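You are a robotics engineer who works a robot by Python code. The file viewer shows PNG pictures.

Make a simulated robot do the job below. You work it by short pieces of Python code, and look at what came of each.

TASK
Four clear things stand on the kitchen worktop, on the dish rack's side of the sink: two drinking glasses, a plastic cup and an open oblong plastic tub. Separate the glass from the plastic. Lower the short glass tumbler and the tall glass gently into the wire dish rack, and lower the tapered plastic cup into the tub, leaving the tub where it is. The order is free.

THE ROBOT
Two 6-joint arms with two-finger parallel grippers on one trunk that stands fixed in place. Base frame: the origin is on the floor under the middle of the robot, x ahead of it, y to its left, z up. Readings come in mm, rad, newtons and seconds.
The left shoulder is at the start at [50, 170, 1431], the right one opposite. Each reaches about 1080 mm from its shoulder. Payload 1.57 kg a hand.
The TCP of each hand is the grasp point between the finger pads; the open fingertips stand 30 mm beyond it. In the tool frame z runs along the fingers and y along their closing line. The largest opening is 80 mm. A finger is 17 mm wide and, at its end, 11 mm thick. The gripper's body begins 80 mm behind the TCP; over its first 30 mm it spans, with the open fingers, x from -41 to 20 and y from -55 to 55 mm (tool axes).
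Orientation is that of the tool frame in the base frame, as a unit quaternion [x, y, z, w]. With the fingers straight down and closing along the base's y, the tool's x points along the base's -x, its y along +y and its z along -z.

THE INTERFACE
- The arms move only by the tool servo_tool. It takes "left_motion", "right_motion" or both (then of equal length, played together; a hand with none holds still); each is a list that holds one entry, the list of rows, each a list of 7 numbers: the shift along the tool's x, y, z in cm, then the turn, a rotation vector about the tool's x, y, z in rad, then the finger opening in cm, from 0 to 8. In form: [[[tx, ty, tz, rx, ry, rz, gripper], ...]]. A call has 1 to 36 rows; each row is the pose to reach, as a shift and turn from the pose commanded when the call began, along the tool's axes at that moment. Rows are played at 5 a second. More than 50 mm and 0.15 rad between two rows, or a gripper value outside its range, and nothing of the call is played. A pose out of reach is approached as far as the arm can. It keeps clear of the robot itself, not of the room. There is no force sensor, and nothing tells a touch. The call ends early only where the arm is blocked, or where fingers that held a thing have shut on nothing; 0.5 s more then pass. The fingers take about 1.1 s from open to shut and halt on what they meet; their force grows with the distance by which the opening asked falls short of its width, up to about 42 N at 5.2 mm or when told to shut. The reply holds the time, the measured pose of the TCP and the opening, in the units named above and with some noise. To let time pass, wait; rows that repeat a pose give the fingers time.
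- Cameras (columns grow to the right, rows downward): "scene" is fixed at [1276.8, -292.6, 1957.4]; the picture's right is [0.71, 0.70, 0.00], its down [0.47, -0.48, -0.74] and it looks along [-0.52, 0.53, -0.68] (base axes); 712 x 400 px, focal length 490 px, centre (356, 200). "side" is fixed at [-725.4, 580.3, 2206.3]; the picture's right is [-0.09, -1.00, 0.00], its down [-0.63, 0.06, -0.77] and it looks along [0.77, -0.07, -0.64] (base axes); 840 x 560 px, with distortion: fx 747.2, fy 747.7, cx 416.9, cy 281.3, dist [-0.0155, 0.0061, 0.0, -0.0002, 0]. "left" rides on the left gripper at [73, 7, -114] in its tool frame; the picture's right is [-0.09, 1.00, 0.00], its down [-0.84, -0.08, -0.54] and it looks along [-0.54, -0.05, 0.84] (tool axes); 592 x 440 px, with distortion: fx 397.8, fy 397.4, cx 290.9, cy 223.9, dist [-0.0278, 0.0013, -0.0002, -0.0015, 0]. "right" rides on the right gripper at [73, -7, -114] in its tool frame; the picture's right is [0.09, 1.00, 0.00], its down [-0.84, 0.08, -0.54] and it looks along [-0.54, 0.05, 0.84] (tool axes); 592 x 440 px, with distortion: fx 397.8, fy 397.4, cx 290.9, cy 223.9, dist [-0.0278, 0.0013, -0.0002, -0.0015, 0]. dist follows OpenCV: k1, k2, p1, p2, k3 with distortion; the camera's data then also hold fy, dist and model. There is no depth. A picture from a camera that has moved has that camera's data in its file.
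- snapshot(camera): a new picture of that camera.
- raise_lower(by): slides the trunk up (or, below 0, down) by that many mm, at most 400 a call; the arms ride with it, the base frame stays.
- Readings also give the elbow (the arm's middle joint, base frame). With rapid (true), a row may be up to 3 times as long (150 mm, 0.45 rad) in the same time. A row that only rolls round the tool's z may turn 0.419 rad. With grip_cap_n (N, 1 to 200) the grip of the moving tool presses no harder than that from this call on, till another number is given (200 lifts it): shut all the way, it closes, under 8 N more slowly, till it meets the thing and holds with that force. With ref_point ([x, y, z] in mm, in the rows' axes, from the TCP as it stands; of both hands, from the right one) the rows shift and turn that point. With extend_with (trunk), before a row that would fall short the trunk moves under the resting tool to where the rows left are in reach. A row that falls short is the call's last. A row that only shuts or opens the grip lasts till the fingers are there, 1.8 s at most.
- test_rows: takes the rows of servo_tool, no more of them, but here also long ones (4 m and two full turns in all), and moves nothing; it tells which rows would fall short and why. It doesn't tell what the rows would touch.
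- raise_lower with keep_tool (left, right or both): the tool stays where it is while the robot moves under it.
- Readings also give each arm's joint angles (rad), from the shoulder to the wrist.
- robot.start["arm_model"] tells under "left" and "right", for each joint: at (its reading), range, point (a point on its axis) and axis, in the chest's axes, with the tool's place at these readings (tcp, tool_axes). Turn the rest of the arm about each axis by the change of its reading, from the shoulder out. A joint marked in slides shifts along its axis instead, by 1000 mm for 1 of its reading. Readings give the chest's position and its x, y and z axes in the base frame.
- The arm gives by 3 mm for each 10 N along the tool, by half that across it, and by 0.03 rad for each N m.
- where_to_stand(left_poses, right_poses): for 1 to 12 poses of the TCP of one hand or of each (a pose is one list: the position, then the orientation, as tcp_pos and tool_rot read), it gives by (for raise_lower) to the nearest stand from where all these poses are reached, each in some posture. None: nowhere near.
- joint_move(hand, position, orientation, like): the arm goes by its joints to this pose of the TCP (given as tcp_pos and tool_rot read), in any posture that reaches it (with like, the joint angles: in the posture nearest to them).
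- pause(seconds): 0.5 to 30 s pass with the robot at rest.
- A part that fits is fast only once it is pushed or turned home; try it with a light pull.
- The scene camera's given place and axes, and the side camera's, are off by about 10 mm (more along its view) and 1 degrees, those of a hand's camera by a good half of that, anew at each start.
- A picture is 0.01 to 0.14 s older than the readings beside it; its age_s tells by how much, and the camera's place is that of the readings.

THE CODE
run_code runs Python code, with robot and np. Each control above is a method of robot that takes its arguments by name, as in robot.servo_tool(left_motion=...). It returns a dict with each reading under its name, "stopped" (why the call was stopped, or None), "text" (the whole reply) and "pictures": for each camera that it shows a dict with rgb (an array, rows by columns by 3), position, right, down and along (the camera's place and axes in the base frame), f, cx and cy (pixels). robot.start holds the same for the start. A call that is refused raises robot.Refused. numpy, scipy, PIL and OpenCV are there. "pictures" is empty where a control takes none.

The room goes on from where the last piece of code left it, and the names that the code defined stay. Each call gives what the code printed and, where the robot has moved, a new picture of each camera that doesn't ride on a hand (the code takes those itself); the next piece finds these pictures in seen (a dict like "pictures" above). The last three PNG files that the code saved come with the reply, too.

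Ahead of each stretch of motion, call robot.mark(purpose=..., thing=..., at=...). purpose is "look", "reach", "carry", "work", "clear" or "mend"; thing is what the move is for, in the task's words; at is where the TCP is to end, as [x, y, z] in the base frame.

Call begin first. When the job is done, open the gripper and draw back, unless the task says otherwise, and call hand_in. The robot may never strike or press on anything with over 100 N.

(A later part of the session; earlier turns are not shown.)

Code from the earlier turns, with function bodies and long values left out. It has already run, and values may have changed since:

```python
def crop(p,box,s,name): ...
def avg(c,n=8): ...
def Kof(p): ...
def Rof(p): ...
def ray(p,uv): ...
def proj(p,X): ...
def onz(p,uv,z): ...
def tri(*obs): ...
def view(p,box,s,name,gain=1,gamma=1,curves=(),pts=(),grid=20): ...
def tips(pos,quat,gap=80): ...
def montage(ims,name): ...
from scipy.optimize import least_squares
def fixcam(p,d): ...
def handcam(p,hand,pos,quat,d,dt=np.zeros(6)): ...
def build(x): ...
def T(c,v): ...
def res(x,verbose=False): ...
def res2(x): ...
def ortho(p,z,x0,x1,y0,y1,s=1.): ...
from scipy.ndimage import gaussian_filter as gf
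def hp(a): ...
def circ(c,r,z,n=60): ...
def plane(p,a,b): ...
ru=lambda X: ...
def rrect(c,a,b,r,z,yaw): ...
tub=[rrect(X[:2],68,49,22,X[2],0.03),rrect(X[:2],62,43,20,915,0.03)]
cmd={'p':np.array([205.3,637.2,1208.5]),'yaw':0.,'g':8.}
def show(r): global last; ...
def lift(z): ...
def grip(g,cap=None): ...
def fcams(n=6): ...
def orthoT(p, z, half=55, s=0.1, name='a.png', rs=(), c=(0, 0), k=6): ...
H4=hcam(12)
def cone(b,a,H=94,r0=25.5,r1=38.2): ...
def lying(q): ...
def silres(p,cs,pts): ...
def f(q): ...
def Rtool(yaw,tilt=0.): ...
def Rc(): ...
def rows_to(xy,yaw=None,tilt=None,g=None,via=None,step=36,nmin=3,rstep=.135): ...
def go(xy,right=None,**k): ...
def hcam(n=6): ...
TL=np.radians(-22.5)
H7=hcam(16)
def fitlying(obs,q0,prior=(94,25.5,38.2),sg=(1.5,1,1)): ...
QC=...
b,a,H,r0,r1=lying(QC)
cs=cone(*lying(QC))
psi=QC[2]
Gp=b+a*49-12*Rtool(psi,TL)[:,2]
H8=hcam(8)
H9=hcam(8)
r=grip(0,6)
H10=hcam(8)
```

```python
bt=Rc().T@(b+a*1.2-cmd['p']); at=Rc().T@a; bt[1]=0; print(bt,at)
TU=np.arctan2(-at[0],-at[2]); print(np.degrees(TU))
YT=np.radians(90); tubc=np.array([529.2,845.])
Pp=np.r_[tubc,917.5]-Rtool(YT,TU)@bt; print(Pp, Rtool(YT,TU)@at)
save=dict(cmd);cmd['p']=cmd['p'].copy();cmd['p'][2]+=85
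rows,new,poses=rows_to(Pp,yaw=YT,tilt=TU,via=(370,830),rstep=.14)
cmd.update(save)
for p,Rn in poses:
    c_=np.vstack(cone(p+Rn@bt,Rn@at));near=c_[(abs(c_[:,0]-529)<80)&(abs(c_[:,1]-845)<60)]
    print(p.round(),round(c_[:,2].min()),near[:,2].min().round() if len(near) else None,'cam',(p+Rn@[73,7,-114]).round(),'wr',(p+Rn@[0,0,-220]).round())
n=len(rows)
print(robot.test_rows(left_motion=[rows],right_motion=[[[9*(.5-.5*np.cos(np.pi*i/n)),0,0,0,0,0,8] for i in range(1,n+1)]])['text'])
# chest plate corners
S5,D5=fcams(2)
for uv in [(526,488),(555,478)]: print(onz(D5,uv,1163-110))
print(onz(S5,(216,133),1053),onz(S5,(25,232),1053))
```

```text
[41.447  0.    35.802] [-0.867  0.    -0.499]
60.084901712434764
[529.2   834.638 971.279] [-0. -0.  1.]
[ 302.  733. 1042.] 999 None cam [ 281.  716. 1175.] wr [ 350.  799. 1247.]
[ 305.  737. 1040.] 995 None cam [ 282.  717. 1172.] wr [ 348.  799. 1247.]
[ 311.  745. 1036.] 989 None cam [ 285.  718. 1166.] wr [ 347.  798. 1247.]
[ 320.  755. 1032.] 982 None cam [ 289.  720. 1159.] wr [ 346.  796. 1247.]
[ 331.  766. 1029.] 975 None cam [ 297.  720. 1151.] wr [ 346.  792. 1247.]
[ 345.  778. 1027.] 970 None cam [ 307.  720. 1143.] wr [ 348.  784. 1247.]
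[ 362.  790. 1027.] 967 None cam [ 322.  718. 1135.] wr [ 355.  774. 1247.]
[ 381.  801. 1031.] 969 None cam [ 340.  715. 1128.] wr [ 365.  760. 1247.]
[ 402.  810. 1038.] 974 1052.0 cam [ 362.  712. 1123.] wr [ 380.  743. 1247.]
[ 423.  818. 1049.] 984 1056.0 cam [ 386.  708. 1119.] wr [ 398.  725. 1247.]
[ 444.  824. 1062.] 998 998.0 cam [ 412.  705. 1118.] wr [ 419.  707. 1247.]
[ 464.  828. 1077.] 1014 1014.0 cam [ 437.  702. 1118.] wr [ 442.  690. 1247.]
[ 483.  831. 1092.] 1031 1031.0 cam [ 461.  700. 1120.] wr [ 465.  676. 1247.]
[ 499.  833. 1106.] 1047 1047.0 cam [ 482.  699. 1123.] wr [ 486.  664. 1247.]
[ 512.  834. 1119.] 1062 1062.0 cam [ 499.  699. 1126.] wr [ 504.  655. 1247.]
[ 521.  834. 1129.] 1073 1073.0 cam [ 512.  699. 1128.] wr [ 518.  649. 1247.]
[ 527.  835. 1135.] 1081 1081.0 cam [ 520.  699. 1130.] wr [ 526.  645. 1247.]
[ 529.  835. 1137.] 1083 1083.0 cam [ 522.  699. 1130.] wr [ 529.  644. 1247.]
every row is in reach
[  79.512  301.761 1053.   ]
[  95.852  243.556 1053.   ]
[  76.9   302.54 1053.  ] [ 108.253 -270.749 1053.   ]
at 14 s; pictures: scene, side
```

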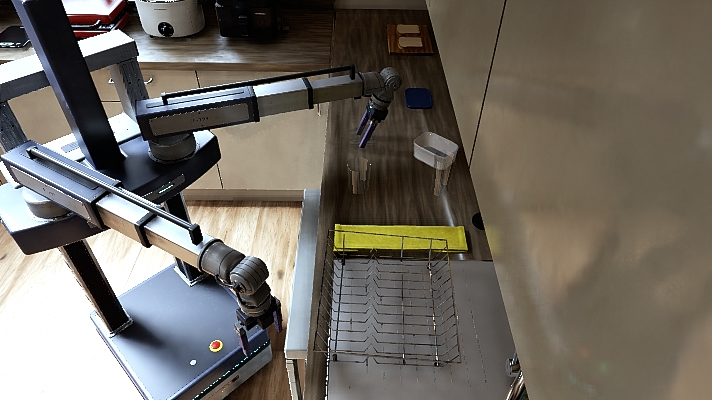

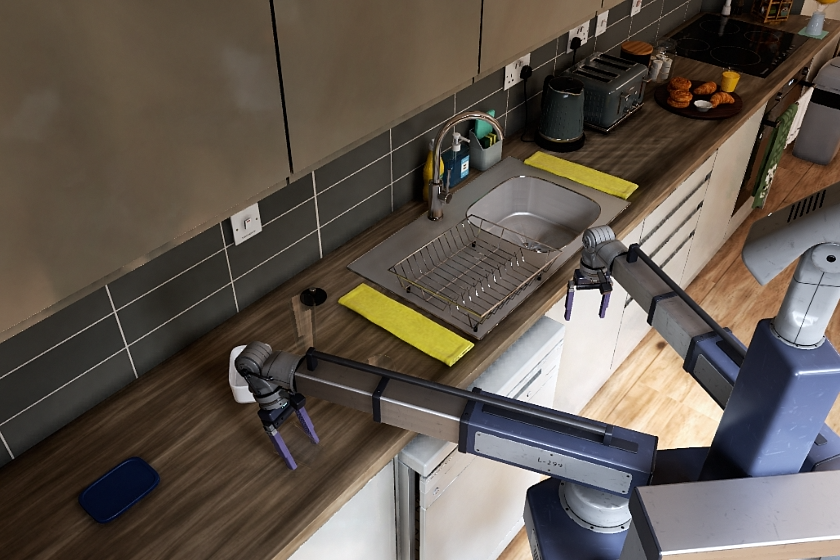

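```python
robot.mark(purpose='carry',thing='tapered plastic cup',at=[float(v) for v in Pp])
r=lift(cmd['p'][2]+85)
assert r['left_finger_gap']>60
go(Pp,yaw=YT,tilt=TU,via=(370,830),rstep=.14,right=(9,0,0))
H11=hcam(12);S6,D6=fcams(8)
cs=cone(cmd['p']+Rc()@bt,Rc()@at,93.1,25.85,38)
view(H11,(0,0,592,440),2.5,'b.png',gamma=.8,gain=1.4,curves=cs)
montage([view(S6,(350,40,480,200),5,'/tmp/t.jpg',gamma=.7,gain=1.3,grid=10,curves=cs),view(D6,(190,250,400,410),5,'/tmp/t.jpg',gamma=.7,gain=1.3,grid=10,curves=cs)],'c.png')
```

```text
None t 15.8 cmd [ 300.439  730.988 1043.3  ] tcp [300.4, 730.3, 1043.8] [-0.445, 0.874, -0.09, -0.173] gap 66.3 [1.126, 0.0, 0.148, 0.147, -0.075, -1.957, -0.201] fk [349.  797.4] chest [0.5, 1.0, 1247.9] [-754.0, 216.0]
None t 20.3 cmd [ 529.2    834.638 1136.836] tcp [528.4, 835.7, 1137.2] [0.612, -0.612, -0.355, -0.354] gap 66.1 [0.78, 0.0, 0.138, 0.136, -0.894, -0.916, 1.115] fk [529.2 644. ] chest [0.5, 0.7, 1248.2] [-754.0, 216.0]
at 20 s; pictures: scene, side, b.png, c.png
```

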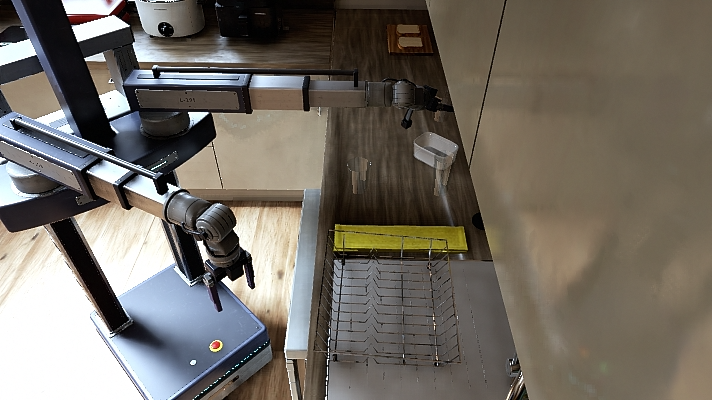

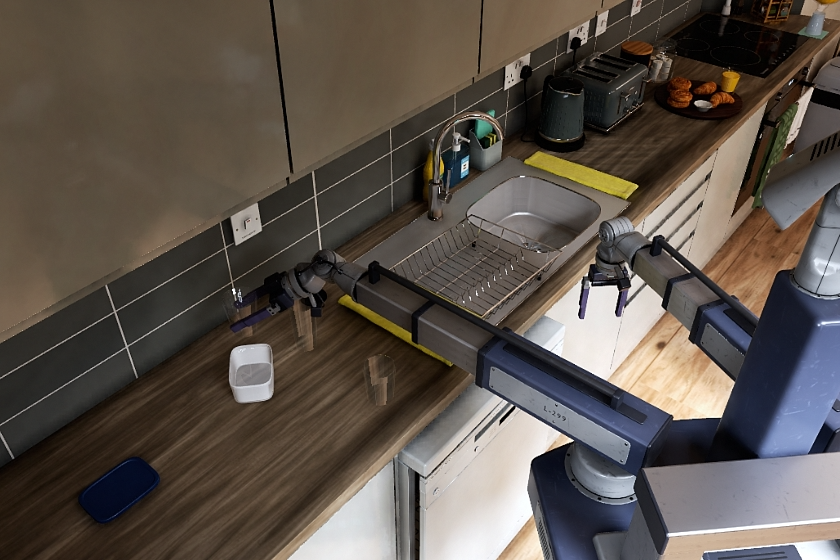

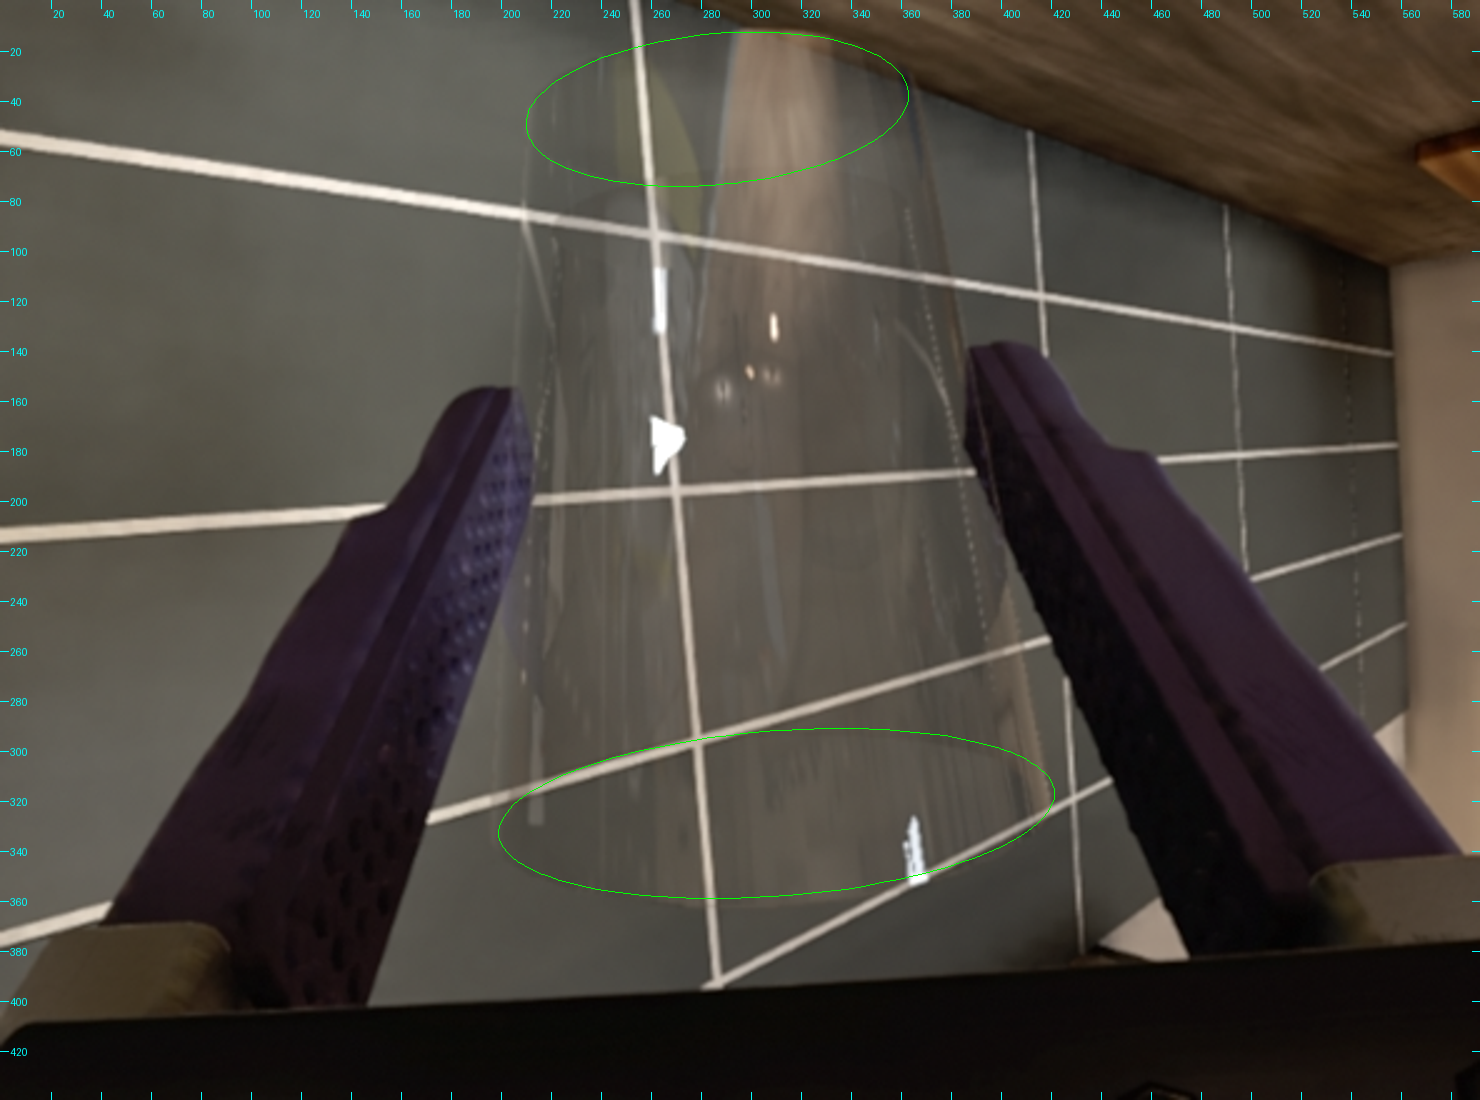

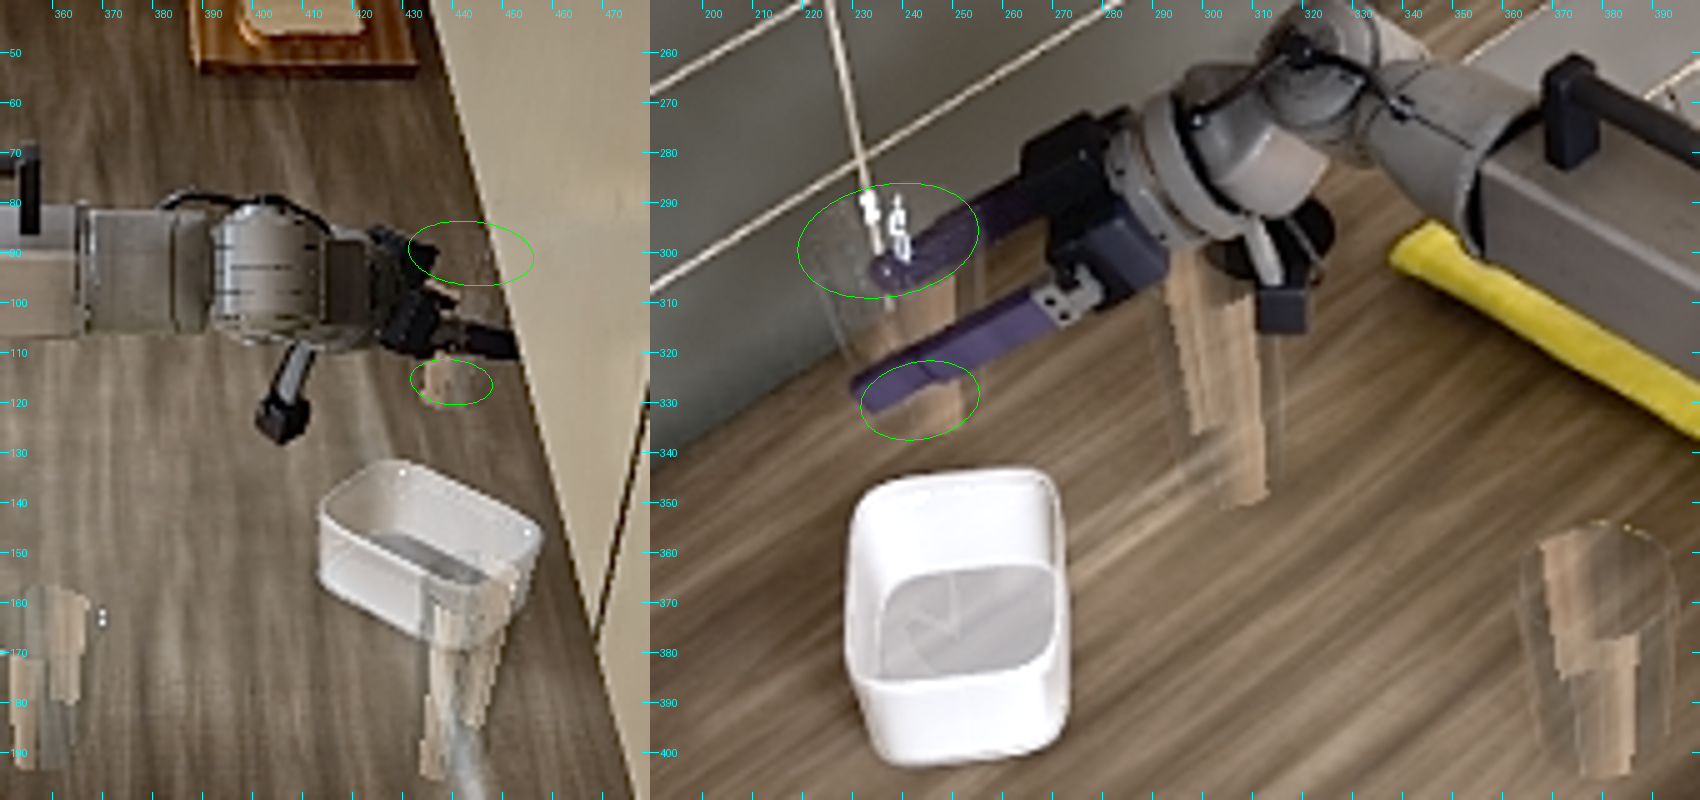

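```python
lift(984)
H12=hcam(12);S7,D7=fcams(8)
cs=cone(cmd['p']+Rc()@bt,Rc()@at,93.1,25.85,38)
view(H12,(0,0,592,440),2.5,'b.png',gamma=.8,gain=1.,curves=cs+tub)
montage([view(S7,(350,90,480,220),6,'/tmp/t.jpg',gamma=.7,gain=1.3,grid=10,curves=cs),view(D7,(210,290,400,420),5.5,'/tmp/t.jpg',gamma=.7,gain=1.1,grid=10,curves=cs)],'c.png')
```

```text
None t 22.6 cmd [529.2   834.638 984.   ] tcp [529.0, 834.9, 984.8] [-0.612, 0.613, 0.353, 0.354] gap 66.1 [0.78, 0.0, 0.138, 0.136, -0.892, -0.916, 1.114] fk [529.2 644. ] chest [0.6, 1.0, 1094.4] [-601.0, 369.0]
at 23 s; pictures: scene, side, b.png, c.png
```

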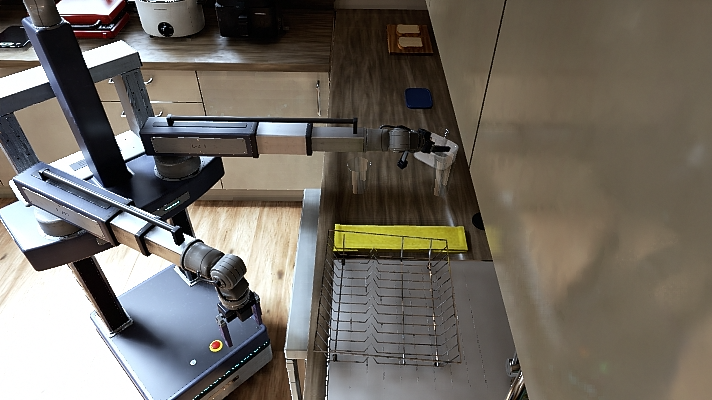

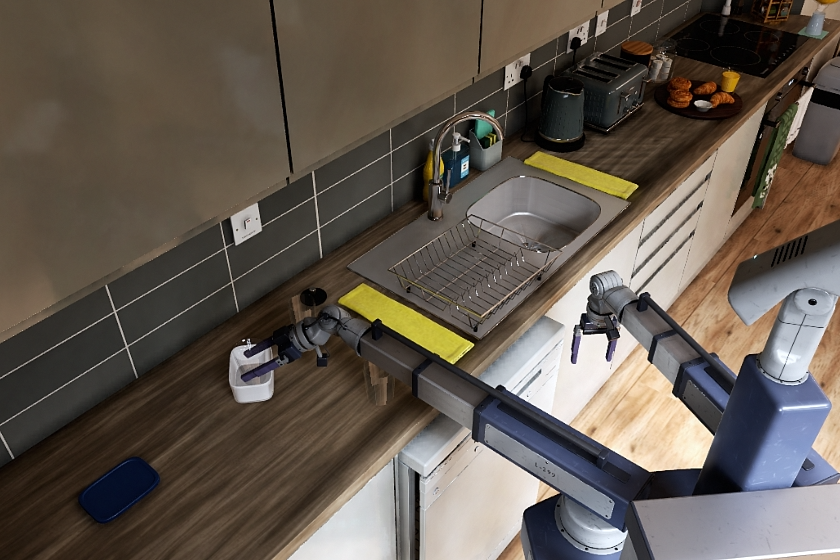

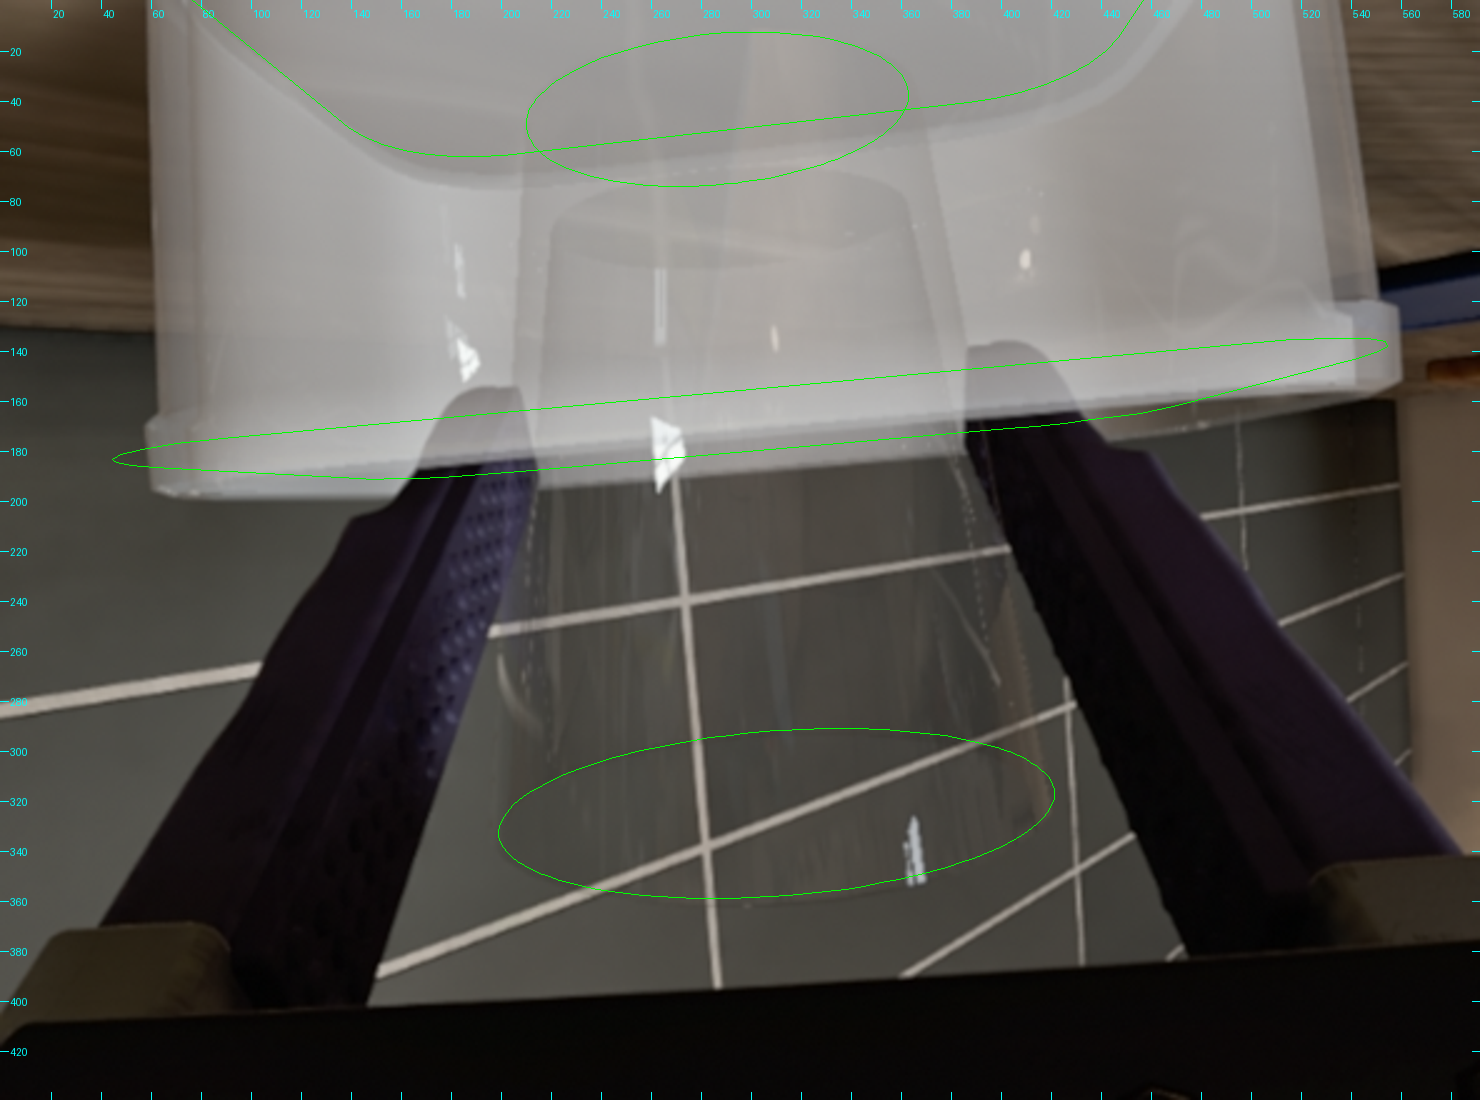

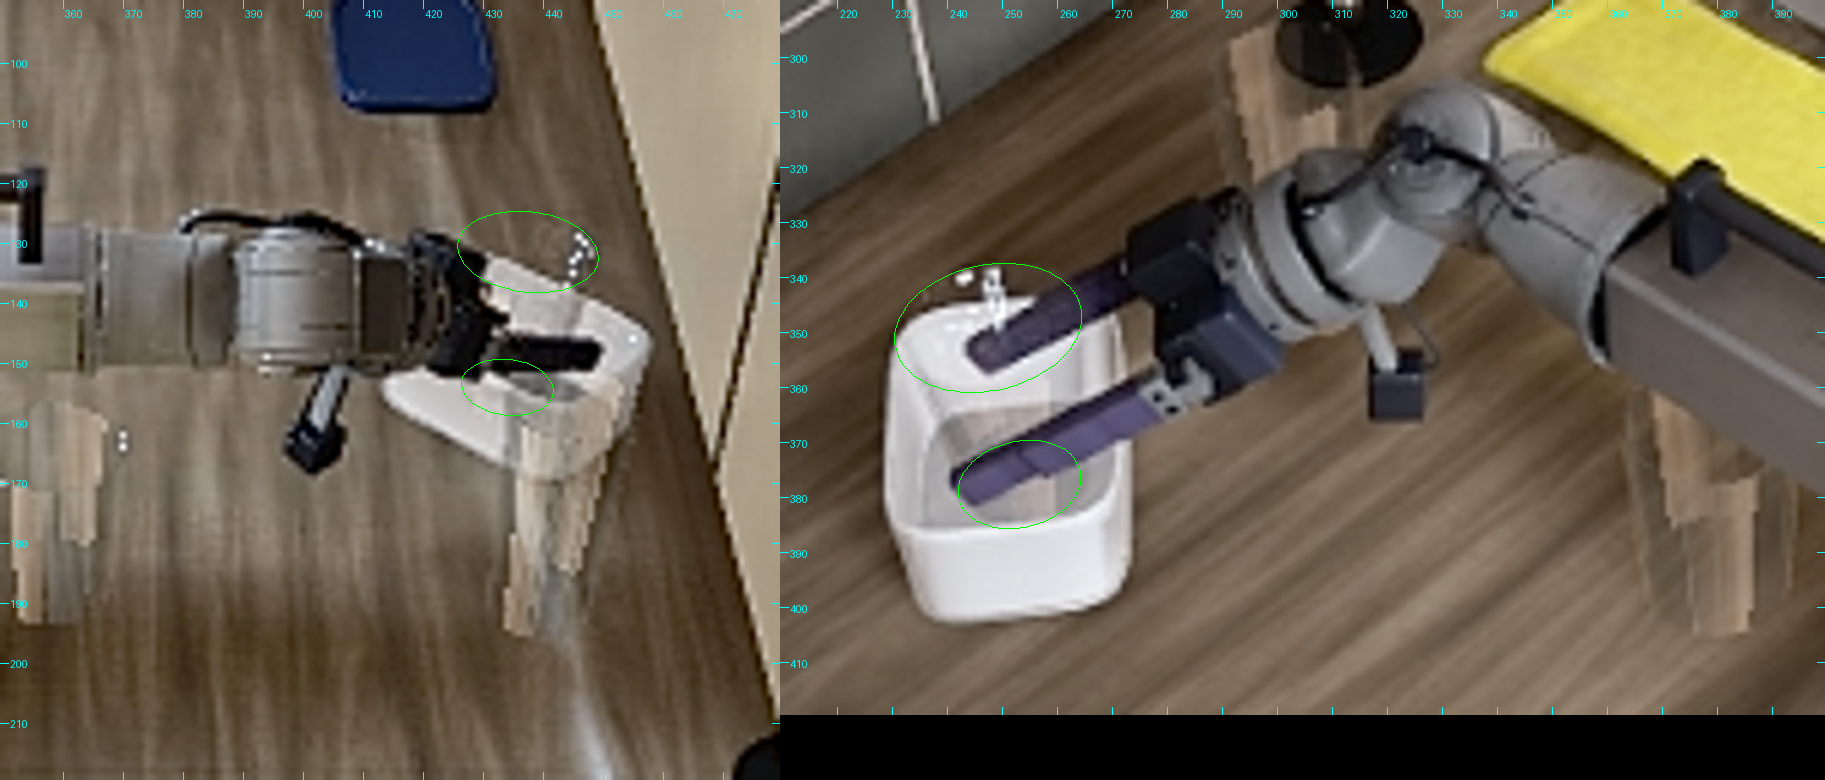

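```python
def enh(p,box,s,name,k=8,sig=6,curves=()):
    g=np.log(p['rgbf'].mean(-1)+5);h=np.clip(128+k*128*(gf(g,.6)-gf(g,sig)),0,255);q=dict(p);q['rgbf']=np.dstack([h]*3);return view(q,box,s,name,curves=curves)
H12=hcam(24)
enh(H12,(40,0,580,220),3,'a.png',k=10,sig=10)
enh(H4,(100,280,300,410),6,'b.png',k=6)
print(H12['position'],H12['raw']['position'],H12['along'],H12['raw']['along'])
def onyp(p,uv,y):
    o,v=ray(p,uv);return o+v*(y-o[1])/v[1]
for uv,y in [((300,57),889),((300,65),889),((300,174),798),((300,187),891)]: print(onyp(H12,uv,y))
# horizon check from grout lines
n1,_=plane(H12,(0,283),(558,193));n2,_=plane(H12,(155,388),(560,229));v=np.cross(n1,n2);print(v/np.linalg.norm(v))
n1,_=plane(H11,(0,53),(556,140.5));n2,_=plane(H11,(0,374),(560,213));v=np.cross(n1,n2);print(v/np.linalg.norm(v))
n1,_=plane(H11,(253,0),(286,393));print(n1)
```

```text
[525.488 706.555 983.131] [522.1 700.  978. ] [0.053 0.997 0.051] [0.048 0.998 0.048]
[524.67  889.    917.625]
[524.971 889.    921.183]
[527.283 798.    976.586]
[529.605 891.    975.895]
[ 0.703 -0.711  0.001]
[ 0.705 -0.709  0.002]
[ 0.995 -0.1   -0.003]
at 23 s; pictures: a.png, b.png
```

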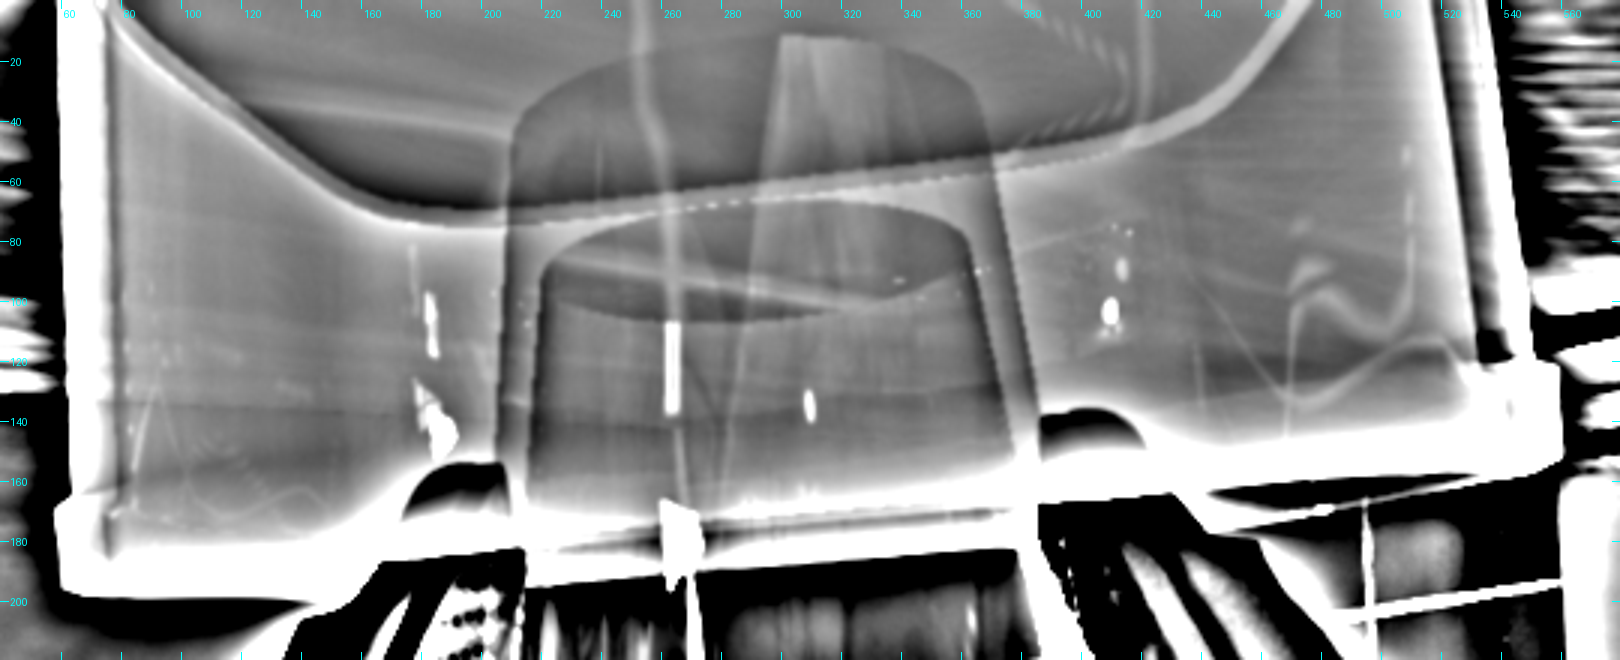

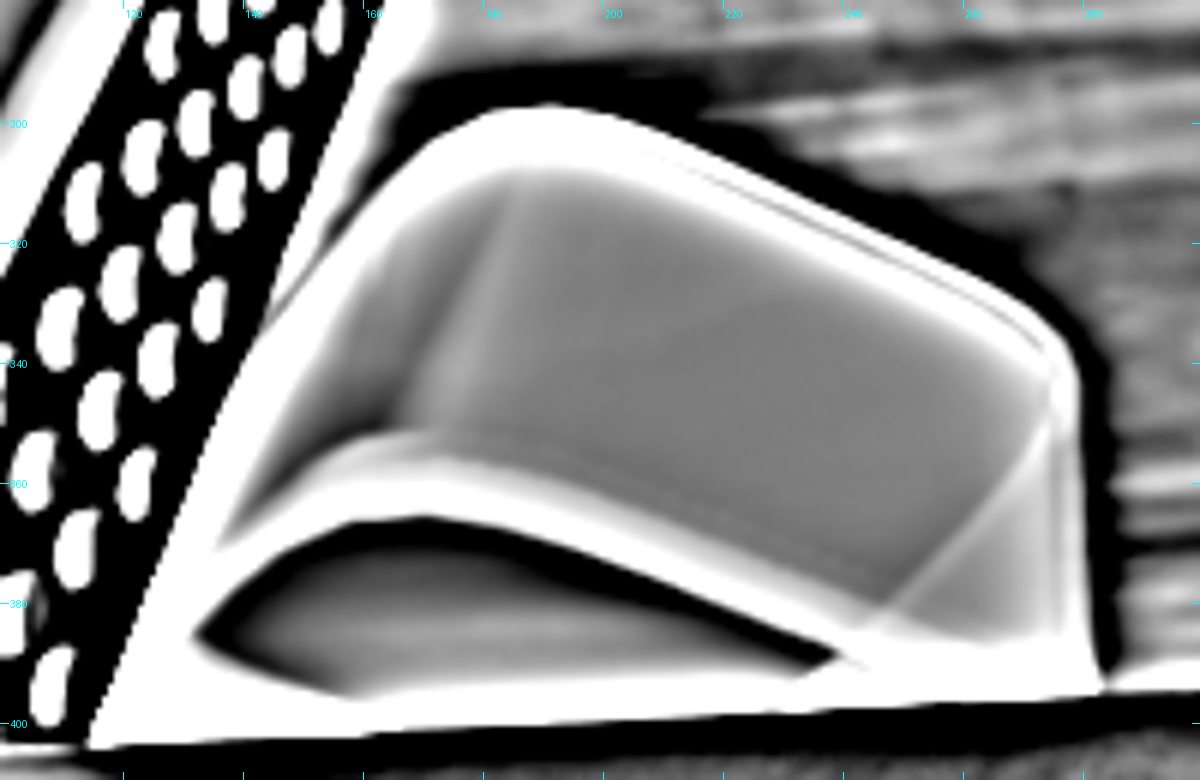

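```python
lift(972.8)
H13=hcam(16)
cs=cone(cmd['p']+Rc()@bt,Rc()@at,93.1,25.85,38)
enh(H13,(40,0,580,260),3,'a.png',k=10,sig=10)
view(H13,(0,0,592,440),2,'b.png',gamma=.8,gain=1.,curves=cs)
```

```text
None t 24.0 cmd [529.2   834.638 972.8  ] tcp [528.9, 834.3, 973.6] [0.613, -0.611, -0.356, -0.353] gap 64.6 [0.778, 0.0, 0.138, 0.136, -0.892, -0.916, 1.114] fk [530.1 643.1] chest [0.3, 1.2, 1083.4] [-590.0, 380.0]
at 24 s; pictures: scene, side, a.png, b.png
```

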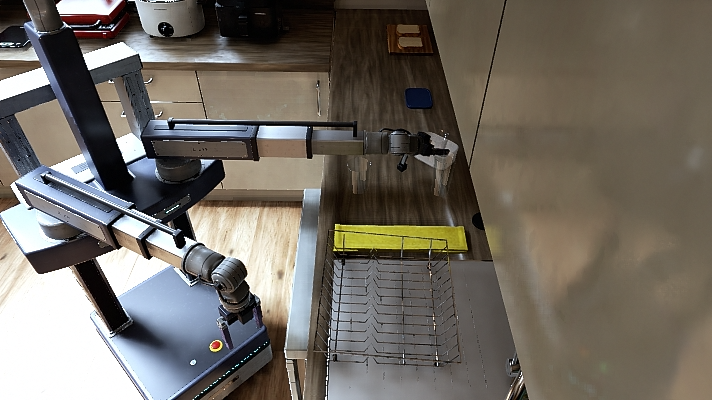

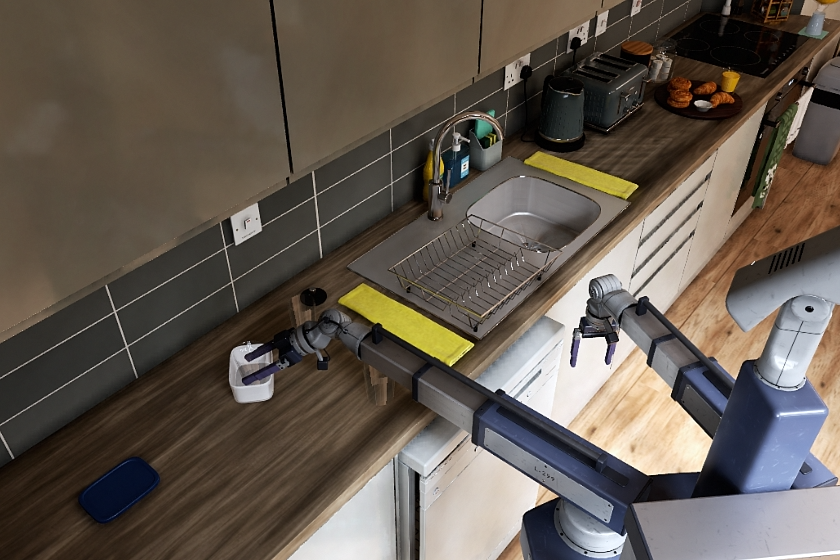

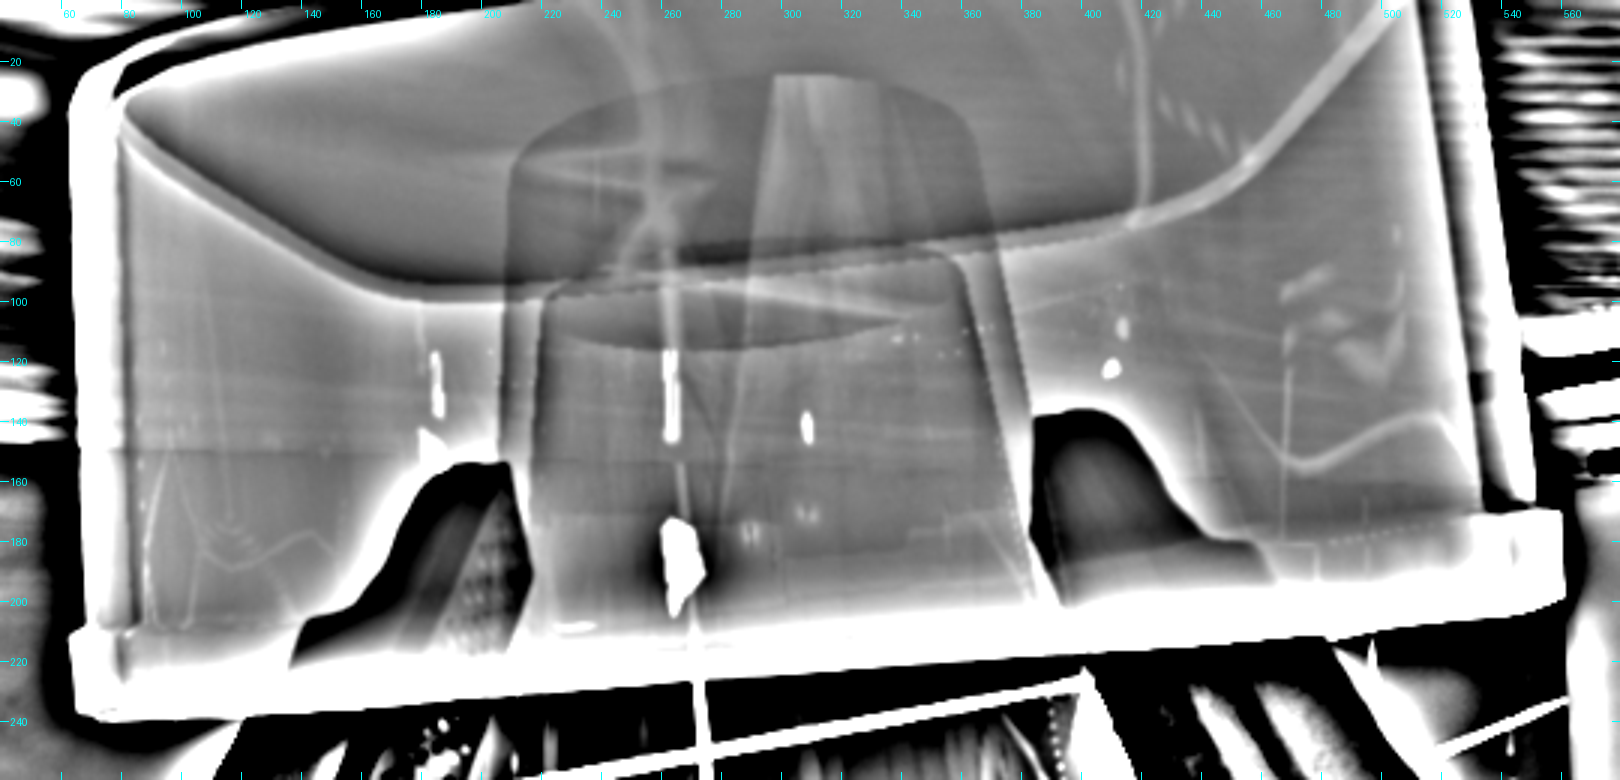

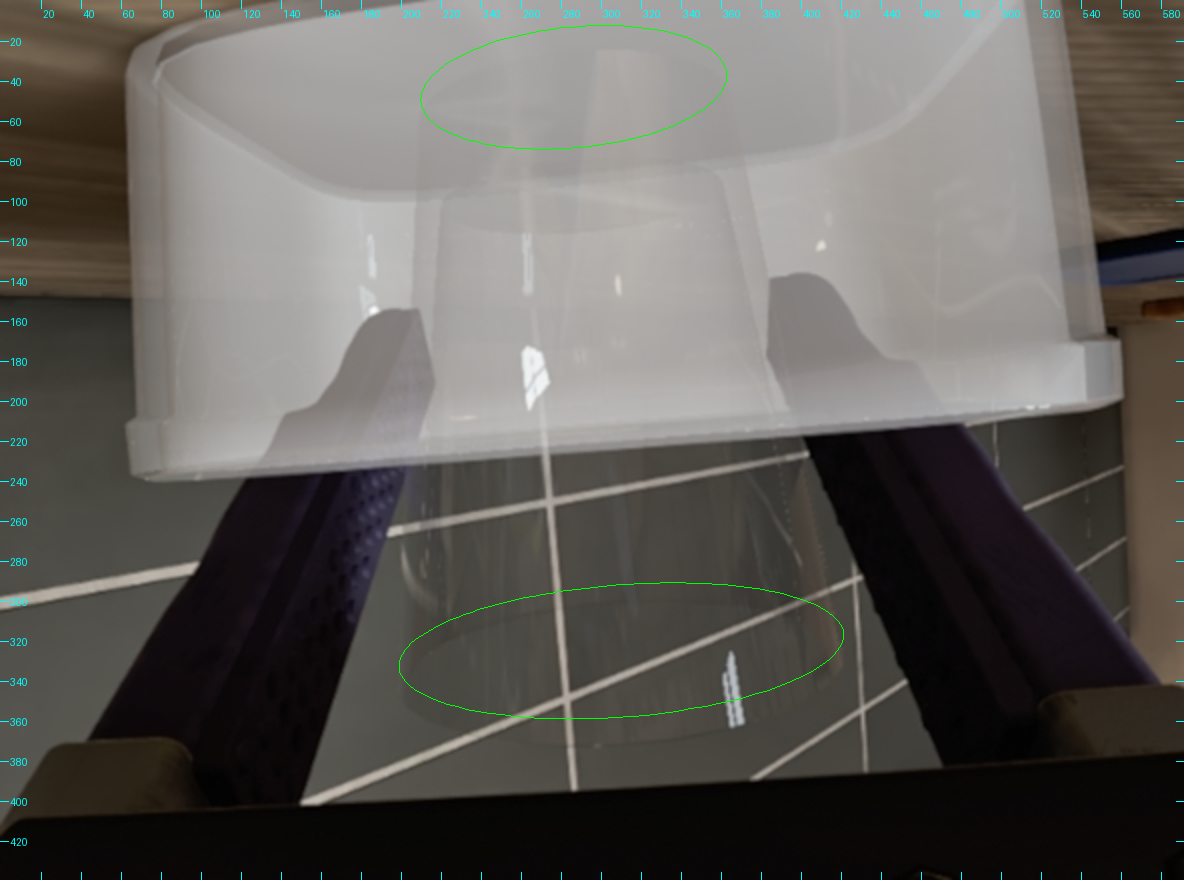

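```python
robot.mark(purpose='clear',thing='tapered plastic cup',at=[529,773,1026])
r=grip(7.7)
H14=hcam(8)
assert r['left_finger_gap']>74
go((529.2,772.6),tilt=np.radians(75),nmin=6)
H15=hcam(8);S8,D8=fcams(12)
montage([view(H14,(0,0,592,440),1.4,'/tmp/t.jpg',gamma=.8,curves=cs),view(H15,(0,0,592,440),1.4,'/tmp/t.jpg',gamma=.8)],'a.png')
tal=[circ((647,724),29.5,1056),circ((647,724),27.5,915.3)]
montage([view(S8,(400,115,480,210),9,'/tmp/t.jpg',gamma=.7,gain=1.3,grid=10,curves=tal),view(D8,(220,280,340,410),7,'/tmp/t.jpg',gamma=.7,gain=1.1,grid=10,curves=tal)],'b.png')
montage([view(D6,(275,280,335,365),10,'/tmp/t.jpg',gamma=.7,gain=1.3,grid=10,curves=tal),view(D5,(275,280,335,365),10,'/tmp/t.jpg',gamma=.7,gain=1.3,grid=10),view(D5,(275,280,335,365),10,'/tmp/t.jpg',gamma=.7,gain=1.3,grid=10,curves=tal)],'c.png')
```

```text
None t 25.5 cmd [529.2   834.638 972.8  ] tcp [528.9, 834.0, 973.8] [0.613, -0.611, -0.356, -0.353] gap 76.5 [0.778, 0.0, 0.138, 0.136, -0.894, -0.916, 1.115] fk [530.1 643.1] chest [0.4, 1.2, 1083.4] [-590.0, 380.0]
None t 27.1 cmd [ 529.2    772.6   1025.577] tcp [529.1, 773.3, 1025.9] [0.561, -0.56, -0.431, -0.43] gap 76.5 [0.682, 0.0, 0.11, 0.108, -1.239, -0.916, 1.363] fk [529.8 559.6] chest [0.4, 1.1, 1083.4] [-590.0, 380.0]
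at 27 s; pictures: scene, side, a.png, b.png, c.png
```

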